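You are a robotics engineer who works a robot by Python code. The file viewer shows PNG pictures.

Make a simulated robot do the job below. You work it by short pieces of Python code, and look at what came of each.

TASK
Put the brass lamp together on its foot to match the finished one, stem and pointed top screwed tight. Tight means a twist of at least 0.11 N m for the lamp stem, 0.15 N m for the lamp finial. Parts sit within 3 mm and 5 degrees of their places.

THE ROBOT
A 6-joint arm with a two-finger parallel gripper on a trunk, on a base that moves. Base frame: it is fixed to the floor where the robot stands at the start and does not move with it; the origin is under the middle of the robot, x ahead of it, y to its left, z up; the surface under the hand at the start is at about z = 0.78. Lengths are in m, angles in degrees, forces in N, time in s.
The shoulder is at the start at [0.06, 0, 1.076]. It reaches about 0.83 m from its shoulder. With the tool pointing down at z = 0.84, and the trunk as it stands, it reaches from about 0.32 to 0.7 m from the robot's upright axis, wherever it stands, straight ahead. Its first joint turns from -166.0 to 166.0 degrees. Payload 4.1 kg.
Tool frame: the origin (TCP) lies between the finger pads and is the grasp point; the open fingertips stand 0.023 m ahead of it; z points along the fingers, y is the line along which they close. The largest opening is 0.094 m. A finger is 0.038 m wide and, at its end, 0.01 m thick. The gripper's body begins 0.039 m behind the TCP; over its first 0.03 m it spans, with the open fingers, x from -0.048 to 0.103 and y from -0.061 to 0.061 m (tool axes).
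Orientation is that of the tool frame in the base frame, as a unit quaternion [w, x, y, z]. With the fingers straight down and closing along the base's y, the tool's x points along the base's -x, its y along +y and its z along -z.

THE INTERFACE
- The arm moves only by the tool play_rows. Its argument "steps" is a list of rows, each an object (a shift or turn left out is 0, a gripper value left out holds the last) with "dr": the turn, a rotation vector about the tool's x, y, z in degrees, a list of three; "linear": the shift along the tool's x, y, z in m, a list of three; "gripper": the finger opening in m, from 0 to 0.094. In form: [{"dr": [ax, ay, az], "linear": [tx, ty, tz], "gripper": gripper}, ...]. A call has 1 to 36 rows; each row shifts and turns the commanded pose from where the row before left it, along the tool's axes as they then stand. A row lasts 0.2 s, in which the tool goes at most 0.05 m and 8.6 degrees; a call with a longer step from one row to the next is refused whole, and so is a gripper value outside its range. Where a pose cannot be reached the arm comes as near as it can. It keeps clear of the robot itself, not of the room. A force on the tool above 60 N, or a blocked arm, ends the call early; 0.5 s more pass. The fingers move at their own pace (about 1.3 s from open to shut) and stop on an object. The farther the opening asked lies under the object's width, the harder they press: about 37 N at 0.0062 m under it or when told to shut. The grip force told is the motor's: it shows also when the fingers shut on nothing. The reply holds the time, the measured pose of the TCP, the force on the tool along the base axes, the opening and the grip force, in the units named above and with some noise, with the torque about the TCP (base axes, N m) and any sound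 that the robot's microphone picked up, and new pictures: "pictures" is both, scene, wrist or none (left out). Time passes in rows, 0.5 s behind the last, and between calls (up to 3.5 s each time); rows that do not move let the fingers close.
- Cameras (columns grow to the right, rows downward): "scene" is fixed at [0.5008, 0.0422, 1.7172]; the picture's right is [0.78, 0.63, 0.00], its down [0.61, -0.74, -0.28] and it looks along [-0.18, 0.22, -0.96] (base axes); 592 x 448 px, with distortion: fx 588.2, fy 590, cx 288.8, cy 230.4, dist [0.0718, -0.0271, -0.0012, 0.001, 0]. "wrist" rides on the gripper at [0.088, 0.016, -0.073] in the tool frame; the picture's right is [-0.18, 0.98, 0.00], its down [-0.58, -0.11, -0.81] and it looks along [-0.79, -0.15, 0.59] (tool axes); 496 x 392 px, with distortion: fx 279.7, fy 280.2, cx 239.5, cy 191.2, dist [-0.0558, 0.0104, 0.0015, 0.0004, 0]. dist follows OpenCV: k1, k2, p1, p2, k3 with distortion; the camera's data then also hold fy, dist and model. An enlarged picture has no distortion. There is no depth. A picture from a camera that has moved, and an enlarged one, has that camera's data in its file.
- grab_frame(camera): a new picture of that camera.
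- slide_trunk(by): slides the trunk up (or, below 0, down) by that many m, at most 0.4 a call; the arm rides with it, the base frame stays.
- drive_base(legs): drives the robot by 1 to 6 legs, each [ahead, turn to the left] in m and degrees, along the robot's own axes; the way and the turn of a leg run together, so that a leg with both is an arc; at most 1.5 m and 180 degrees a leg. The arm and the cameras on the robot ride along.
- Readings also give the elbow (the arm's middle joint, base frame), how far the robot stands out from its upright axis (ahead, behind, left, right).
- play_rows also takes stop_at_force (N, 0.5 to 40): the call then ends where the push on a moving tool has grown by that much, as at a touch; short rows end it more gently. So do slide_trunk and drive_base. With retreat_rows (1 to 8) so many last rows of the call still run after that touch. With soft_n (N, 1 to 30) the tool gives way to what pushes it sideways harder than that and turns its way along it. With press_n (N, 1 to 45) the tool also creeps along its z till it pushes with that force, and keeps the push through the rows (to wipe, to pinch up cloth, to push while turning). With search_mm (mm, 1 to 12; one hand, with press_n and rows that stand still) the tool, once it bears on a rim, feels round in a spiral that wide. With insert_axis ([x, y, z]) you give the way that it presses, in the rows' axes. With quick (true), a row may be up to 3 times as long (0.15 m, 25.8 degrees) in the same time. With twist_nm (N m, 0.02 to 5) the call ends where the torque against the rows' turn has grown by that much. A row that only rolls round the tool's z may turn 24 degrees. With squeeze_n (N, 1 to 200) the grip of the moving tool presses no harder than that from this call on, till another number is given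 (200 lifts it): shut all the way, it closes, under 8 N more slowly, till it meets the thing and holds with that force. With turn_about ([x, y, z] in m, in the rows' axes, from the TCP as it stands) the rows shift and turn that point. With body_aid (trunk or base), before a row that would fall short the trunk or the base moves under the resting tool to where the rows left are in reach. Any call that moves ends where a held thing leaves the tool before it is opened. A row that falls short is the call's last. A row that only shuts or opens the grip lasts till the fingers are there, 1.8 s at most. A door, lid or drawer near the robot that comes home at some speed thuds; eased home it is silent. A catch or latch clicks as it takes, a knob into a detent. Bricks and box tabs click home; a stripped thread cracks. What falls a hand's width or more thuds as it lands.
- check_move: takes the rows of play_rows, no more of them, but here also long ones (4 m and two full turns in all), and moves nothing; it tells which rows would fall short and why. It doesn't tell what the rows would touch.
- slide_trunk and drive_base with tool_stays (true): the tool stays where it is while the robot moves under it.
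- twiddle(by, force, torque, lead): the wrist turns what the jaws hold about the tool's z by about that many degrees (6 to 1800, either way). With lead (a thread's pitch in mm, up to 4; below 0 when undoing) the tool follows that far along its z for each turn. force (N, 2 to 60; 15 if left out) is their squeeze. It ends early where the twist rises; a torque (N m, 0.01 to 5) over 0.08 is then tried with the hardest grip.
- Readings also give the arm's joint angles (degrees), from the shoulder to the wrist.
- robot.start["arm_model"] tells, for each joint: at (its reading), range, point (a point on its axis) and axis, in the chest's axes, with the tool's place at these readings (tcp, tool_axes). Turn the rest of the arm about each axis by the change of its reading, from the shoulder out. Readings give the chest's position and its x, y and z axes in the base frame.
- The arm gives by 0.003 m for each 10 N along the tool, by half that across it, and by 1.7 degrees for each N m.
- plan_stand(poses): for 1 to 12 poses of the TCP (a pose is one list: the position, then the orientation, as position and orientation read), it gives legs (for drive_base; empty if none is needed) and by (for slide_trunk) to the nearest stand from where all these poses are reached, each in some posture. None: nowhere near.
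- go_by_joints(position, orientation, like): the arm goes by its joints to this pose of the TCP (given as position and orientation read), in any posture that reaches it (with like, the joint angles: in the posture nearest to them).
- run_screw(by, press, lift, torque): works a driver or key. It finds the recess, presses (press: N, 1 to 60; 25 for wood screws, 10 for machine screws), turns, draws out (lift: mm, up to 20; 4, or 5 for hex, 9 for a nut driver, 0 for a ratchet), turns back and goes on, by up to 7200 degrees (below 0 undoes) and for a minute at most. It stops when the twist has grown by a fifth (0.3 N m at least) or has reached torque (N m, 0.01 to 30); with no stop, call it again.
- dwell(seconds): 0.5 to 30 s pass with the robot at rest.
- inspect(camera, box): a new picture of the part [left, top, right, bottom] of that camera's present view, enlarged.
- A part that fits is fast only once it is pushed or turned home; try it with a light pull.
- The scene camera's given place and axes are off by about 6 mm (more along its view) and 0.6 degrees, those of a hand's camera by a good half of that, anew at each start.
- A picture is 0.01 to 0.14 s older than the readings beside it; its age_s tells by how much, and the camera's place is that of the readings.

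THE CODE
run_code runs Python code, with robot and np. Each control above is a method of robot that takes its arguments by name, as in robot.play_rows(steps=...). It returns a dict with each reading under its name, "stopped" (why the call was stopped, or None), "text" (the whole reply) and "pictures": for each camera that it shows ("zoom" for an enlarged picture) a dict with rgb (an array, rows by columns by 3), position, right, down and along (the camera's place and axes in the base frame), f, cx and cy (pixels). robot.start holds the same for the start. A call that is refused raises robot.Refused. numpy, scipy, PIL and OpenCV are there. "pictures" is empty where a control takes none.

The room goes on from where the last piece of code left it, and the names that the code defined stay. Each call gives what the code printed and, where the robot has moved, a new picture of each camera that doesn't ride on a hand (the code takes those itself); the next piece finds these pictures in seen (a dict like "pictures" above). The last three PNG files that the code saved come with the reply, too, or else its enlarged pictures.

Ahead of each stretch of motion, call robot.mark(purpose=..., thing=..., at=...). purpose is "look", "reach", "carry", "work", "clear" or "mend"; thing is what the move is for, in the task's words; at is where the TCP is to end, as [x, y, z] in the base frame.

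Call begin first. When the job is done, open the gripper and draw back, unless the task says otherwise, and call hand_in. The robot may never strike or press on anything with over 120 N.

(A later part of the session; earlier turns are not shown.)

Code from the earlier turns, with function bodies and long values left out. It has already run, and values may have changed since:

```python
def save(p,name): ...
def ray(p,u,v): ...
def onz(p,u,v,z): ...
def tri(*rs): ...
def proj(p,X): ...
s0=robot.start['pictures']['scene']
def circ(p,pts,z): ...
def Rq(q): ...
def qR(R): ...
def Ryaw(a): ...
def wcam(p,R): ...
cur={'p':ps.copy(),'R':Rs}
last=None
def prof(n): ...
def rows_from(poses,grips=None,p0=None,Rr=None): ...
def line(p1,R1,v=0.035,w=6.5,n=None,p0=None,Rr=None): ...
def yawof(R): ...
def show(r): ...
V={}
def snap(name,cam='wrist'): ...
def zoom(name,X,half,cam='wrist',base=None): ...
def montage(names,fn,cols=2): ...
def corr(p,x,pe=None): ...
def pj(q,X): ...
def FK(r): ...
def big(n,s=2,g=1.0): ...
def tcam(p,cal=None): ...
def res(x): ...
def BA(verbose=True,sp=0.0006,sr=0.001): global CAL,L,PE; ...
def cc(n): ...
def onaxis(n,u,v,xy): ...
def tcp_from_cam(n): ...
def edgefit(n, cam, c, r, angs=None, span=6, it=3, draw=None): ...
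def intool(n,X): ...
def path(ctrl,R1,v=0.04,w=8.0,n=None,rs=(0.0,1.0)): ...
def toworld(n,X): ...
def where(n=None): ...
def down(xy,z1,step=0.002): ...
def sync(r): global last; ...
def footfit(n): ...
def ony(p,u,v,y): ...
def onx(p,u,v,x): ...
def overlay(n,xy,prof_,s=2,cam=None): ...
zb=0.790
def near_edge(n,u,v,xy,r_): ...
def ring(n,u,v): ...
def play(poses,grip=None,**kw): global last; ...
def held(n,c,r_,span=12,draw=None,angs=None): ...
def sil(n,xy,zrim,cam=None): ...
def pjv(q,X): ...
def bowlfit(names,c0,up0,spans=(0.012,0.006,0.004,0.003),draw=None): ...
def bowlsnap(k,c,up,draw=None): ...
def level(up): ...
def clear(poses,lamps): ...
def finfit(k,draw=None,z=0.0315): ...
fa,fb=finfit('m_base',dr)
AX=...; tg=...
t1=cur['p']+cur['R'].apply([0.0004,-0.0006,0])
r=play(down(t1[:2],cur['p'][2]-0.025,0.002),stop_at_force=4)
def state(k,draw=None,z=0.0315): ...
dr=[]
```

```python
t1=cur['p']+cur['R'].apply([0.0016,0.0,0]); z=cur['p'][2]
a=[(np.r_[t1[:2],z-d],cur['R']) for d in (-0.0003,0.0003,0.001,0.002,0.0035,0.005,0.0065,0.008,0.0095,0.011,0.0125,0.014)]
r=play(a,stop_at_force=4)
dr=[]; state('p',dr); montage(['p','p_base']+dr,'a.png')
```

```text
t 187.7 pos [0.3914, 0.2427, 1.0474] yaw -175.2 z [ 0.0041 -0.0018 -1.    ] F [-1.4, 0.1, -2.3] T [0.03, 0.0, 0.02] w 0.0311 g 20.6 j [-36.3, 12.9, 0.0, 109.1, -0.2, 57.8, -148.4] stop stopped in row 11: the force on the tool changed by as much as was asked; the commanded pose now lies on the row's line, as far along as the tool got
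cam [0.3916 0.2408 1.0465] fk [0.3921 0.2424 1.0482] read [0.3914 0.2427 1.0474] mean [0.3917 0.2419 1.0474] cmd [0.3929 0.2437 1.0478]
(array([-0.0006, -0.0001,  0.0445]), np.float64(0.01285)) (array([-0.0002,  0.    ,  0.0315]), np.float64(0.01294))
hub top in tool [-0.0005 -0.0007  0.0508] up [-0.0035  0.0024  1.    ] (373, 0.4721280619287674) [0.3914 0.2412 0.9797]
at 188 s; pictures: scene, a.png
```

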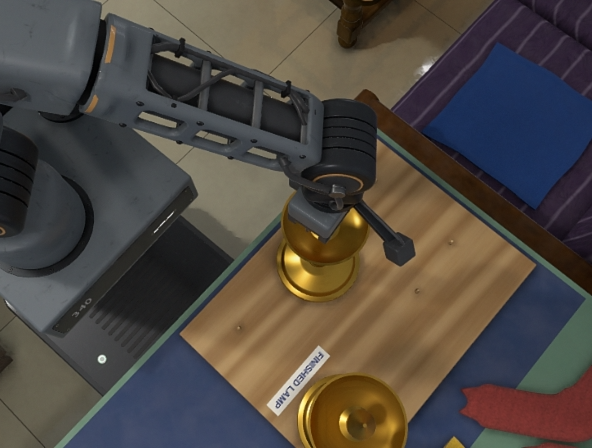

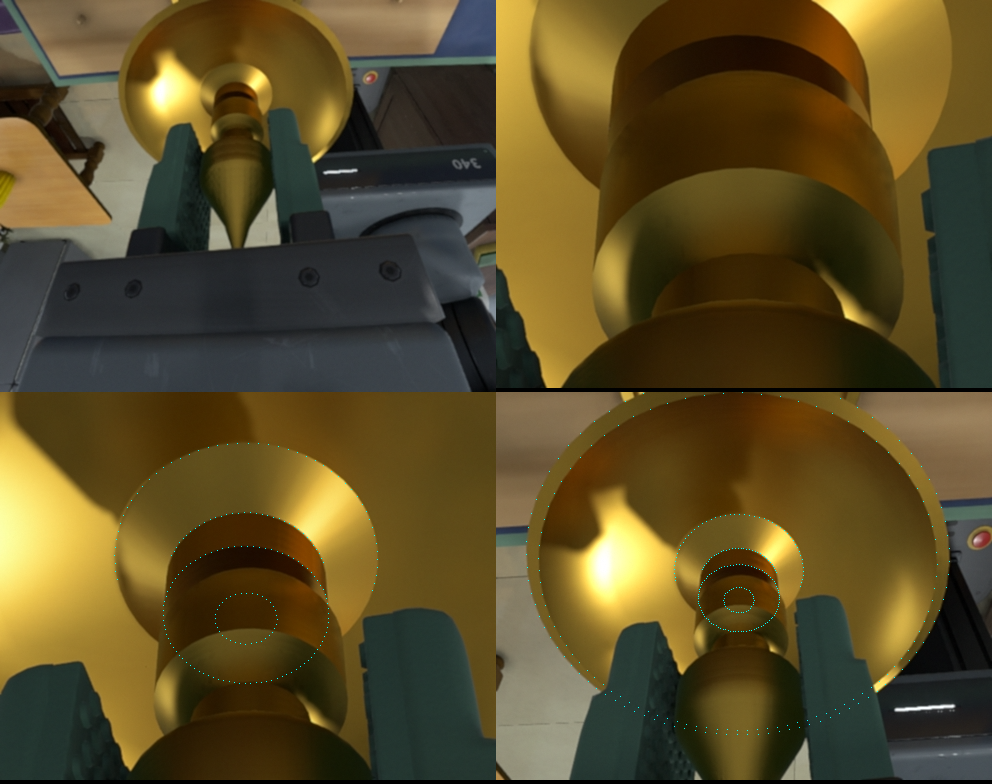

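```python
robot.mark(purpose='work',thing='lamp finial',at=[0.3905,0.2423,1.042])
ST=[5,13,20]+[23]*10+[19,11,4]; print(sum(ST))
rows=[{'dr':[0,0,a]} for a in ST]; rows[0]['linear']=[-0.0006,0,0]
r=robot.play_rows(steps=rows,press_n=3,twist_nm=0.15); sync(r)
dr=[]; state('q',dr); montage(['q','q_base']+dr,'a.png')
```

```text
302
t 191.6 pos [0.3911, 0.2429, 1.046] yaw -117.2 z [ 0.0034  0.0021 -1.    ] F [-2.0, 2.2, 0.2] T [-0.01, 0.03, 0.06] w 0.0311 g 21.1 j [-36.1, 13.0, 0.0, 109.2, 0.2, 57.6, 153.2] stop None
cam [0.3912 0.2408 1.046 ] fk [0.3921 0.2423 1.0471] read [0.3911 0.2429 1.046 ] mean [0.3915 0.242  1.0463] cmd [0.3911 0.2429 1.046 ]
(array([-0.0004, -0.0001,  0.0445]), np.float64(0.01283)) (array([-0.0001,  0.    ,  0.0315]), np.float64(0.01294))
hub top in tool [ 0.0001 -0.0003  0.0497] up [-0.0062 -0.002   1.    ] (369, 0.339779095654827) [0.3912 0.2414 0.9802]
at 192 s; pictures: scene, a.png
```

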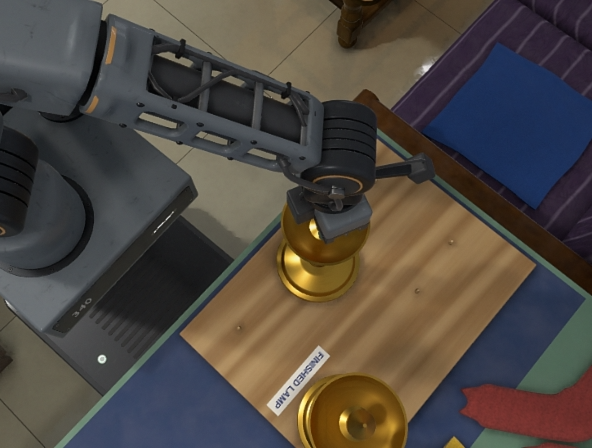

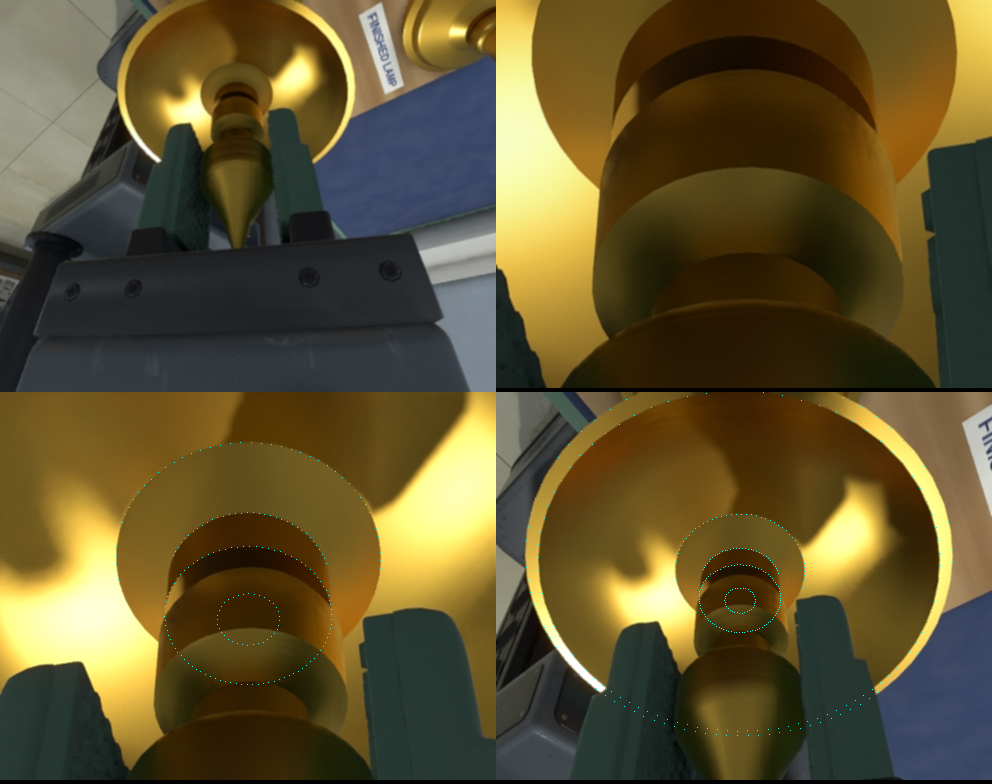

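```python
def stroke(shift=(0,0,0)):
    sh=cur['R'].inv().apply(shift).tolist()
    r=robot.play_rows(steps=[{'gripper':0.040},{'dr':[0,0,-ST[0]],'linear':sh}]+[{'dr':[0,0,-a]} for a in ST[1:]]+[{'gripper':0.0}],squeeze_n=11); sync(r)
    if r['stopped']: return r
    r=robot.play_rows(steps=[{'dr':[0,0,a]} for a in ST],press_n=2,twist_nm=0.11); sync(r); return r
r=stroke((-0.0008,0.0004,0))
dr=[]; state('r',dr); montage(['r','r_base']+dr,'a.png')
```

```text
t 197.1 pos [0.3894, 0.2411, 1.0459] yaw -174.8 z [ 0.0021 -0.0019 -1.    ] F [-1.6, -1.6, 0.4] T [-0.07, -0.02, -0.01] w 0.0311 g 9.7 j [-36.4, 13.0, 0.0, 109.3, -0.1, 57.8, -148.7] stop None
t 200.9 pos [0.3912, 0.2412, 1.0442] yaw -117.2 z [ 0.0017  0.001  -1.    ] F [1.5, -1.9, 2.5] T [-0.08, -0.1, 0.02] w 0.0313 g 10.1 j [-36.2, 12.9, 0.0, 109.6, 0.0, 57.2, 153.4] stop None
cam [0.3894 0.2402 1.0461] fk [0.3911 0.2413 1.0458] read [0.3912 0.2412 1.0442] mean [0.3906 0.2409 1.0454] cmd [0.3912 0.2412 1.0442]
(array([ 0.0008, -0.0001,  0.0445]), np.float64(0.01289)) (array([ 0.0011, -0.0001,  0.0315]), np.float64(0.01298))
hub top in tool [ 0.0016 -0.0003  0.0484] up [-0.0022 -0.0008  1.    ] (362, 0.45078098261992106) [0.3902 0.242  0.9818]
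at 201 s; pictures: scene, a.png
```

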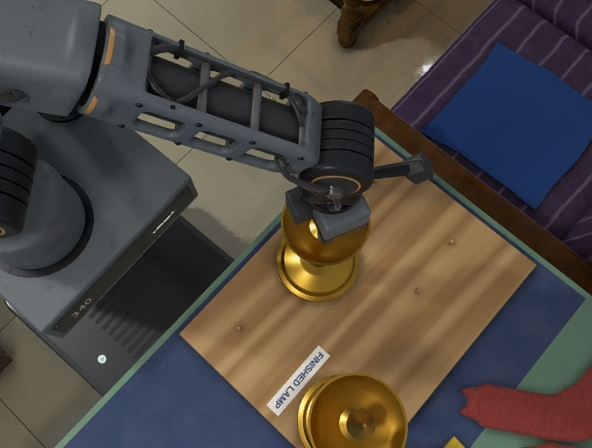

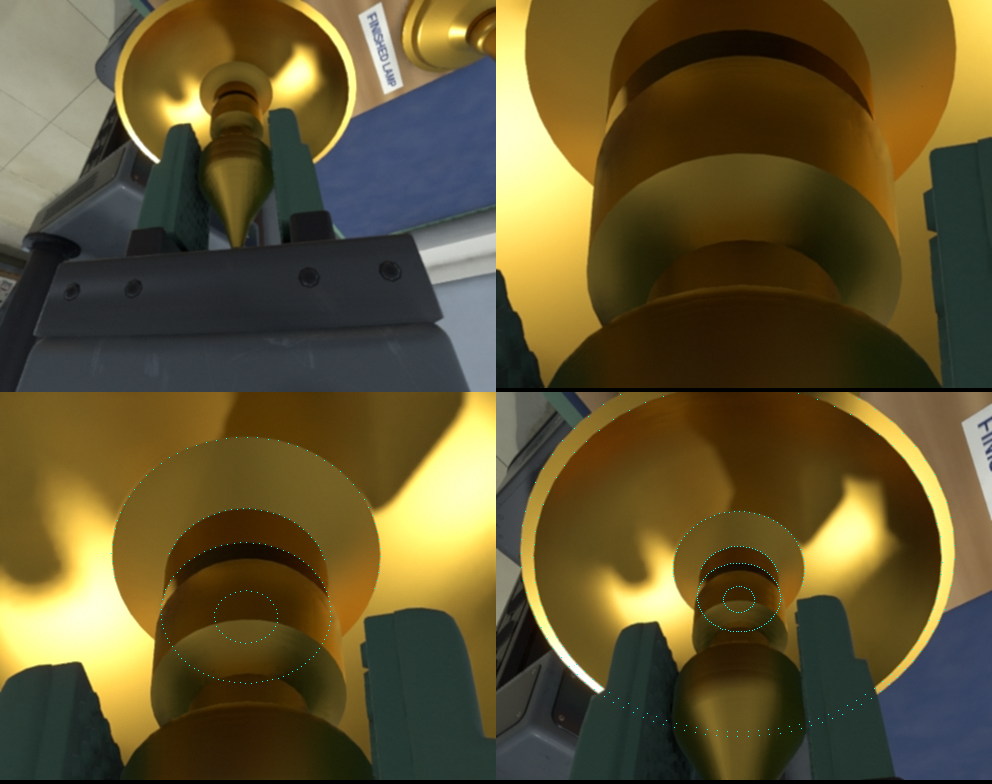

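```python
sh=np.array([0.0001,0.001,0]); ims=[]
for k in ('s','t'):
    r=stroke(sh); o=state(k); ims+=[k+'_base']
    hub=o[0]+0.016*o[1]; sh=0.6*cur['R'].apply([hub[0]-0.0003,hub[1]+0.0002,0]); sh[2]=0; print(sh)
    if r['stopped']: break
print(r['text'])
montage(ims,'a.png')
```

```text
t 206.4 pos [0.3893, 0.2419, 1.0449] yaw -175.0 z [ 0.  0. -1.] F [1.9, -2.5, 0.2] T [0.0, 0.0, 0.02] w 0.0313 g 9.3 j [-36.4, 13.1, 0.0, 109.4, 0.0, 57.6, -148.6] stop None
t 210.3 pos [0.3893, 0.2434, 1.0445] yaw -117.2 z [ 0.0038 -0.0024 -1.    ] F [4.1, -4.6, 2.5] T [-0.07, 0.02, 0.01] w 0.0313 g 9.4 j [-36.5, 13.2, 0.0, 109.6, -0.4, 57.1, 153.8] stop None
cam [0.3896 0.2393 1.0425] fk [0.3909 0.242  1.0436] read [0.3893 0.2434 1.0445] mean [0.3899 0.2415 1.0435] cmd [0.3893 0.2434 1.0445]
(array([ 0.    , -0.0002,  0.0445]), np.float64(0.01297)) (array([ 0.0003, -0.0001,  0.0315]), np.float64(0.01304))
hub top in tool [ 0.0008 -0.0009  0.048 ] up [-0.0973 -0.0446  0.9943] (208, 0.7980735399112798) [0.391  0.2409 0.9786]
[-0.0003  0.0005  0.    ]
t 215.8 pos [0.3894, 0.2438, 1.0447] yaw -174.7 z [-0.0022  0.0039 -1.    ] F [-1.0, -3.5, 1.0] T [0.0, 0.0, 0.03] w 0.0317 g 9.5 j [-36.3, 13.3, 0.0, 109.4, 0.2, 57.3, -149.0] stop None
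t 219.6 pos [0.3901, 0.2439, 1.0425] yaw -116.7 z [ 0.0038 -0.0024 -1.    ] F [1.0, -6.6, 3.1] T [-0.04, -0.02, 0.03] w 0.0317 g 8.8 j [-36.5, 13.4, 0.0, 109.4, -0.3, 57.1, 153.4] stop None
cam [0.3896 0.2417 1.0422] fk [0.3914 0.2428 1.0433] read [0.3901 0.2439 1.0425] mean [0.3903 0.2428 1.0427] cmd [0.3901 0.2439 1.0425]
(array([-0.0005, -0.0002,  0.0445]), np.float64(0.01297)) (array([-0.0002, -0.0001,  0.0315]), np.float64(0.01305))
hub top in tool [ 0.0004 -0.0004  0.0463] up [-0.0649 -0.0889  0.9939] (243, 0.8136196264832201) [0.3906 0.2435 0.98  ]
[-0.0001  0.0001  0.    ]
clock: 219.6
position: [0.3901, 0.2439, 1.0425]
orientation: [0.002, 0.851, 0.525, 0.001]
wrist_force: [1.0, -6.6, 3.1]
ft_torque: [-0.04, -0.02, 0.03]
width: 0.0317
grasp_force: 8.8
joint angles: [-36.5, 13.4, 0.0, 109.4, -0.3, 57.1, 153.4]
elbow: [0.1459, 0.063, 1.3698]
joints allow a turn about the tool's z of: [20.0, -320.0]
trunk travel left (down, up): [-0.506, 0.084]
robot x, y, heading: [-0.0022, -0.001, 0.1]
stands out: [0.47, 0.255, 0.342, 0.268]
chest position: [0.0008, -0.0007, 1.0769]
chest axes: [[1.0, 0.0, 0.0], [0.0, 1.0, 0.0006], [0.0, -0.0006, 1.0]]
at 220 s; pictures: scene, a.png
```

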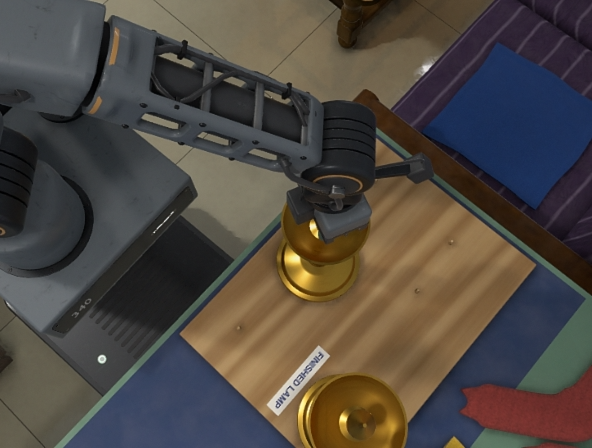

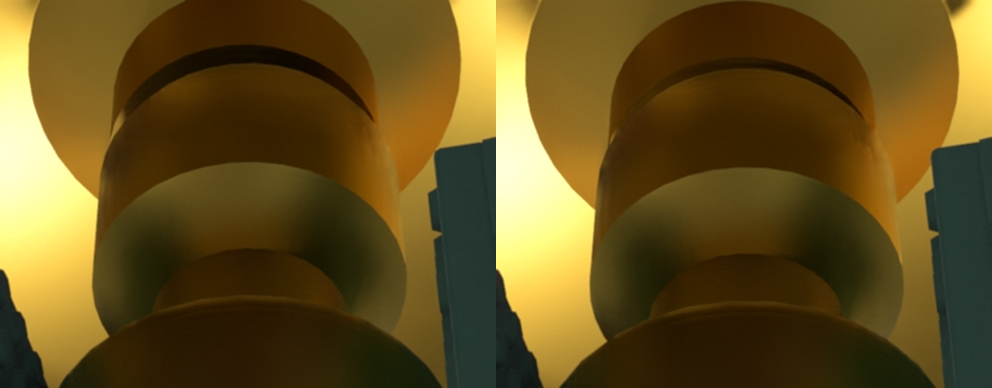

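```python
r=stroke((0.0,-0.0011,0))
where('u'); finfit('u_base'); montage(['u','u_base'],'a.png')
```

```text
t 225.4 pos [0.3901, 0.2438, 1.0424] yaw -174.8 z [ 0.0022 -0.0039 -1.    ] F [1.4, -2.6, 0.8] T [-0.03, -0.02, 0.01] w 0.0313 g 9.7 j [-36.4, 13.4, 0.0, 109.5, -0.1, 57.1, -148.6] stop None
t 228.8 pos [0.3902, 0.2434, 1.0401] yaw -65.5 z [ 0.  0. -1.] F [0.4, 0.1, 1.3] T [0.01, -0.01, -0.03] w 0.0313 g 9.7 j [-36.5, 13.5, 0.0, 109.5, -0.2, 57.0, 102.1] stop stopped in row 14: the torque grew by the amount asked; the commanded pose is now the measured one
cam [0.3899 0.2432 1.0424] fk [0.3909 0.2434 1.0419] read [0.3902 0.2434 1.0401] mean [0.3903 0.2433 1.0415] cmd [0.3902 0.2434 1.0401]
(array([-0.0019,  0.0002,  0.0445]), np.float64(0.01349)) (array([-0.0022,  0.0003,  0.0315]), np.float64(0.0137))
at 229 s; pictures: scene, a.png
```

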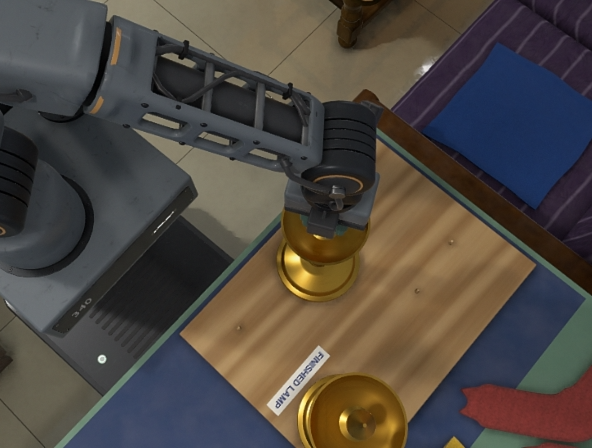

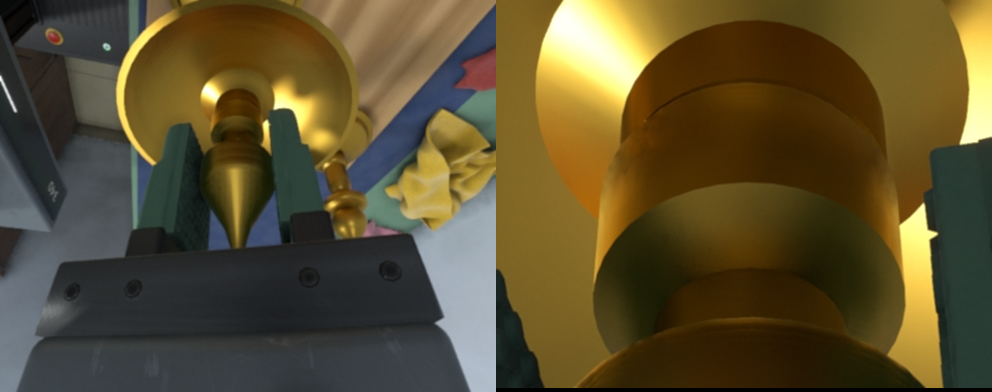

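```python
zoom('Sfoot0',np.r_[AX,0.80],45,cam='scene',base=corr(s0,CAL))
r=robot.play_rows(steps=[{'gripper':0.0},{}]+[{'dr':[0,0,2]}]*28,squeeze_n=37,twist_nm=0.22); sync(r); print(r['text'])
where('v'); finfit('v_base'); zoom('Sfoot1',np.r_[AX,0.80],45,cam='scene',base=corr(s0,CAL)); montage(['v','v_base','Sfoot0','Sfoot1'],'a.png')
```

```text
t 233.0 pos [0.3904, 0.2436, 1.0401] yaw -78.4 z [ 0.0018 -0.0041 -1.    ] F [0.4, -0.7, -0.3] T [-0.01, -0.01, -0.17] w 0.0308 g 35.5 j [-36.5, 13.6, 0.0, 109.4, -0.2, 57.0, 114.9] stop stopped in row 9: the torque grew by the amount asked; the commanded pose is now the measured one
clock: 233.0
position: [0.3904, 0.2436, 1.0401]
orientation: [0.002, 0.632, 0.775, -0.001]
wrist_force: [0.4, -0.7, -0.3]
ft_torque: [-0.01, -0.01, -0.17]
width: 0.0308
grasp_force: 35.5
joint angles: [-36.5, 13.6, 0.0, 109.4, -0.2, 57.0, 114.9]
elbow: [0.1482, 0.0623, 1.3735]
joints allow a turn about the tool's z of: [50.0, -280.0]
trunk travel left (down, up): [-0.506, 0.084]
robot x, y, heading: [-0.0022, -0.001, 0.1]
stands out: [0.445, 0.255, 0.36, 0.268]
chest position: [0.0008, -0.0001, 1.0769]
chest axes: [[1.0, -0.0001, 0.0], [0.0001, 1.0, -0.0001], [0.0, 0.0001, 1.0]]
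stopped in row 9: the torque grew by the amount asked; the commanded pose is now the measured one
cam [0.3896 0.2436 1.042 ] fk [0.3914 0.2436 1.0417] read [0.3904 0.2436 1.0401] mean [0.3905 0.2436 1.0413] cmd [0.3904 0.2436 1.0401]
(array([-0.0005,  0.0001,  0.0445]), np.float64(0.01273)) (array([-0.0017, -0.0002,  0.0315]), np.float64(0.01309))
at 233 s; pictures: scene, a.png
```

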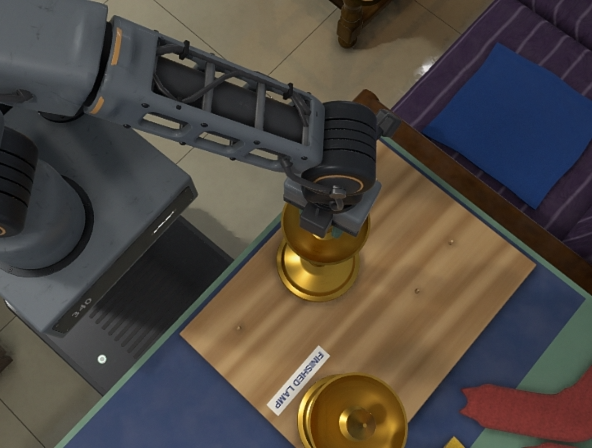

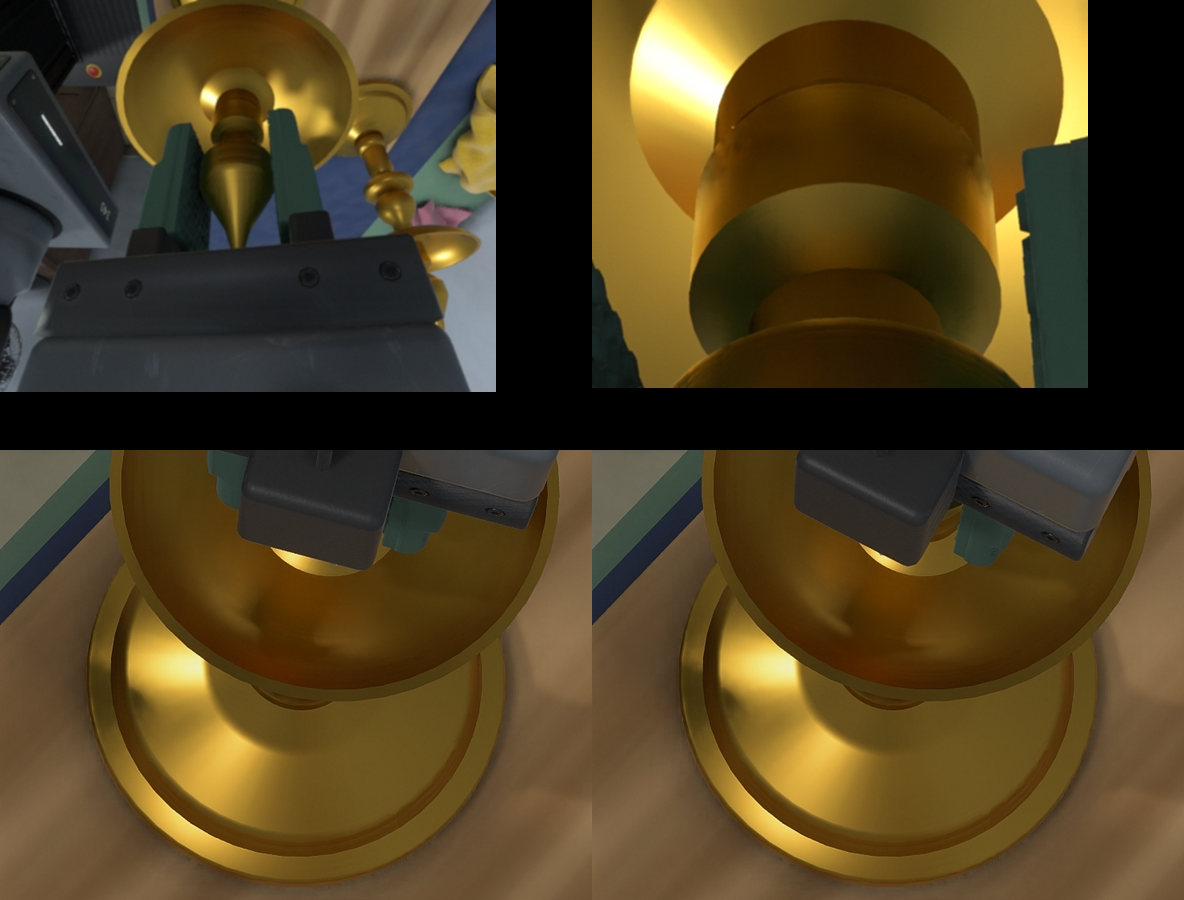

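```python
r=robot.play_rows(steps=[{'dr':[0,0,1]}]*3); sync(r); print(r['text'])
```

```text
t 234.3 pos [0.3904, 0.2436, 1.0401] yaw -80.3 z [-0.0011 -0.0043 -1.    ] F [0.6, -0.4, -0.1] T [-0.02, 0.01, 0.17] w 0.0308 g 35.7 j [-36.5, 13.5, 0.0, 109.5, -0.2, 57.0, 116.9] stop None
clock: 234.3
position: [0.3904, 0.2436, 1.0401]
orientation: [0.001, 0.645, 0.764, -0.002]
wrist_force: [0.6, -0.4, -0.1]
ft_torque: [-0.02, 0.01, 0.17]
width: 0.0308
grasp_force: 35.7
joint angles: [-36.5, 13.5, 0.0, 109.5, -0.2, 57.0, 116.9]
elbow: [0.1475, 0.0641, 1.3716]
joints allow a turn about the tool's z of: [50.0, -290.0]
trunk travel left (down, up): [-0.506, 0.084]
robot x, y, heading: [-0.0022, -0.001, 0.1]
stands out: [0.445, 0.255, 0.361, 0.268]
chest position: [0.0009, 0.0, 1.0768]
chest axes: [[1.0, 0.0, -0.0002], [0.0, 1.0, -0.0002], [0.0002, 0.0002, 1.0]]
at 234 s; pictures: scene
```

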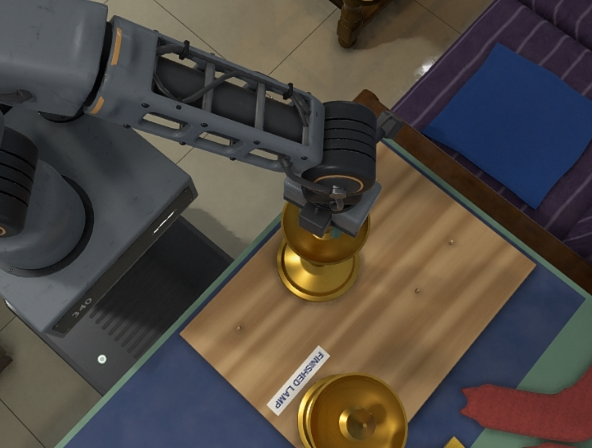

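```python
r=robot.play_rows(steps=[{'dr':[0,0,1.25]}]*4); sync(r); print([l for l in r['text'].split('\n') if 'sound' in l or 'heard' in l], [k for k in r])
```

```text
t 235.4 pos [0.3905, 0.2436, 1.0401] yaw -85.1 z [ 0.0001 -0.0028 -1.    ] F [-0.6, -0.4, 0.8] T [-0.01, 0.0, 0.3] w 0.0308 g 34.2 j [-36.5, 13.6, 0.0, 109.4, -0.2, 57.1, 121.7] stop None
[] ['stopped', 'text', 'clock', 'position', 'orientation', 'wrist_force', 'ft_torque', 'width', 'grasp_force', 'joint angles', 'elbow', "joints allow a turn about the tool's z of", 'trunk travel left (down, up)', 'robot x, y, heading', 'stands out', 'chest position', 'chest axes', 'pictures']
at 235 s; pictures: scene
```

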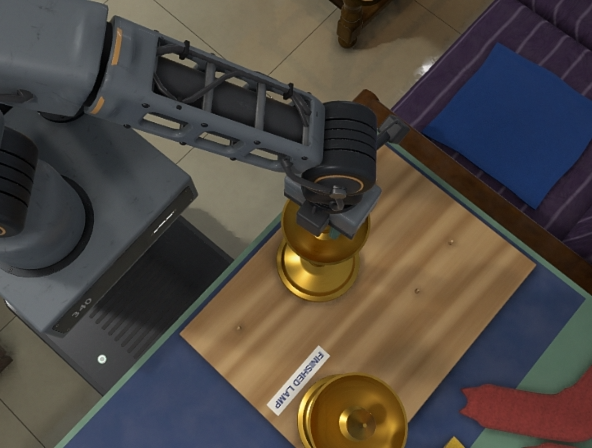

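```python
p0=cur['p']; tg=np.array([0.385,0.37,1.135])
robot.mark(purpose='clear',thing='lamp finial',at=tg.tolist())
a=[(p0,cur['R'])]+path([[p0[0],p0[1],1.09],[p0[0],p0[1]+0.005,1.135],tg],cur['R'],v=0.034)
print(clear(a,[(AX,1.071)]).ravel())
r=play(a,grip=[0.05,0.09]+[None]*(len(a)-2))
w=snap('fin_w'); zoom('fin_a',np.r_[AX,0.93],125,base=cc('fin_w')); zoom('fin_b',[0.574,0.0745,0.92],85,base=cc('fin_w')); zoom('fin_c',np.r_[AX,0.87],50,base=cc('fin_w'))
zoom('fin_s',np.r_[AX,1.0],60,cam='scene',base=corr(s0,CAL)); zoom('fin_s2',[0.574,0.0745,1.0],55,cam='scene',base=corr(s0,CAL))
montage([V[n]['rgb'][::-1,::-1] for n in('fin_w','fin_a','fin_b','fin_c')],'a.png'); dr=[]
print(edgefit('fin_s',cc('fin_s'),np.r_[AX,1.002],0.058,span=5,draw=dr)[:2],edgefit('fin_s2',cc('fin_s2'),[0.574,0.0745,1.002],0.058,span=5,draw=dr)[:2],edgefit('z5',cc('z5'),[0.574,0.0745,1.002],0.058,span=5)[:2])
montage(dr,'b.png')
```

```text
[0.0074 0.0074 0.0074 0.0074 0.0074 0.029  0.0399 0.0573 0.0762 0.0901
 0.0979 0.1019]
t 238.7 pos [0.3864, 0.3703, 1.1363] yaw -85.6 z [ 0.0016 -0.0042 -1.    ] F [0.6, 0.3, -0.6] T [0.01, 0.03, 0.05] w 0.0898 g 0.0 j [-48.7, 23.3, 0.0, 78.9, -0.1, 78.0, 134.3] stop None
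(array([0.3898, 0.243 , 1.002 ]), np.float64(0.05801)) (array([0.5734, 0.0741, 1.002 ]), np.float64(0.05806)) (array([0.5735, 0.0739, 1.002 ]), np.float64(0.05806))
at 239 s; pictures: scene, a.png, b.png
```

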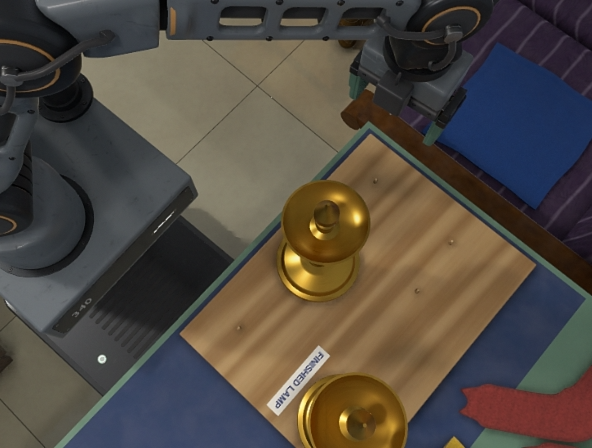

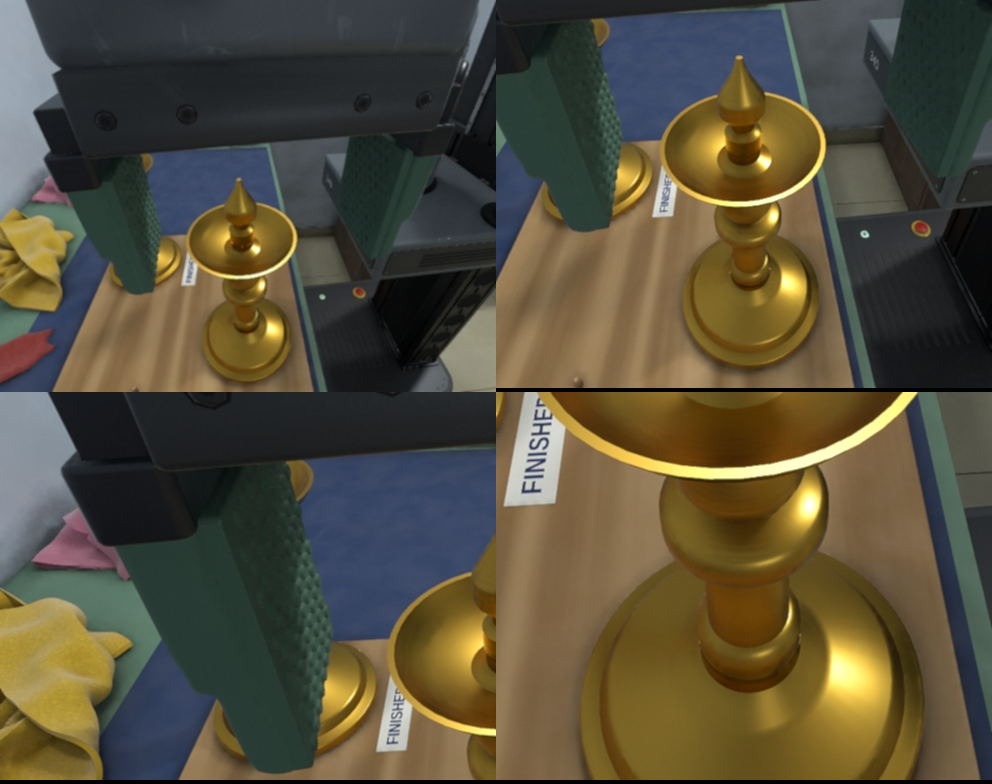

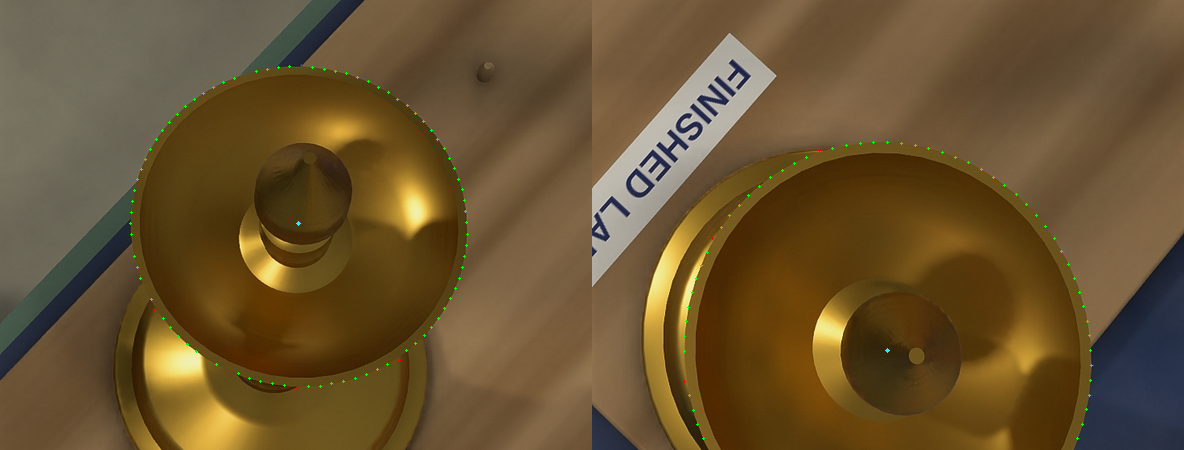

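Request:
hand_in()

```text
Handed in.
```

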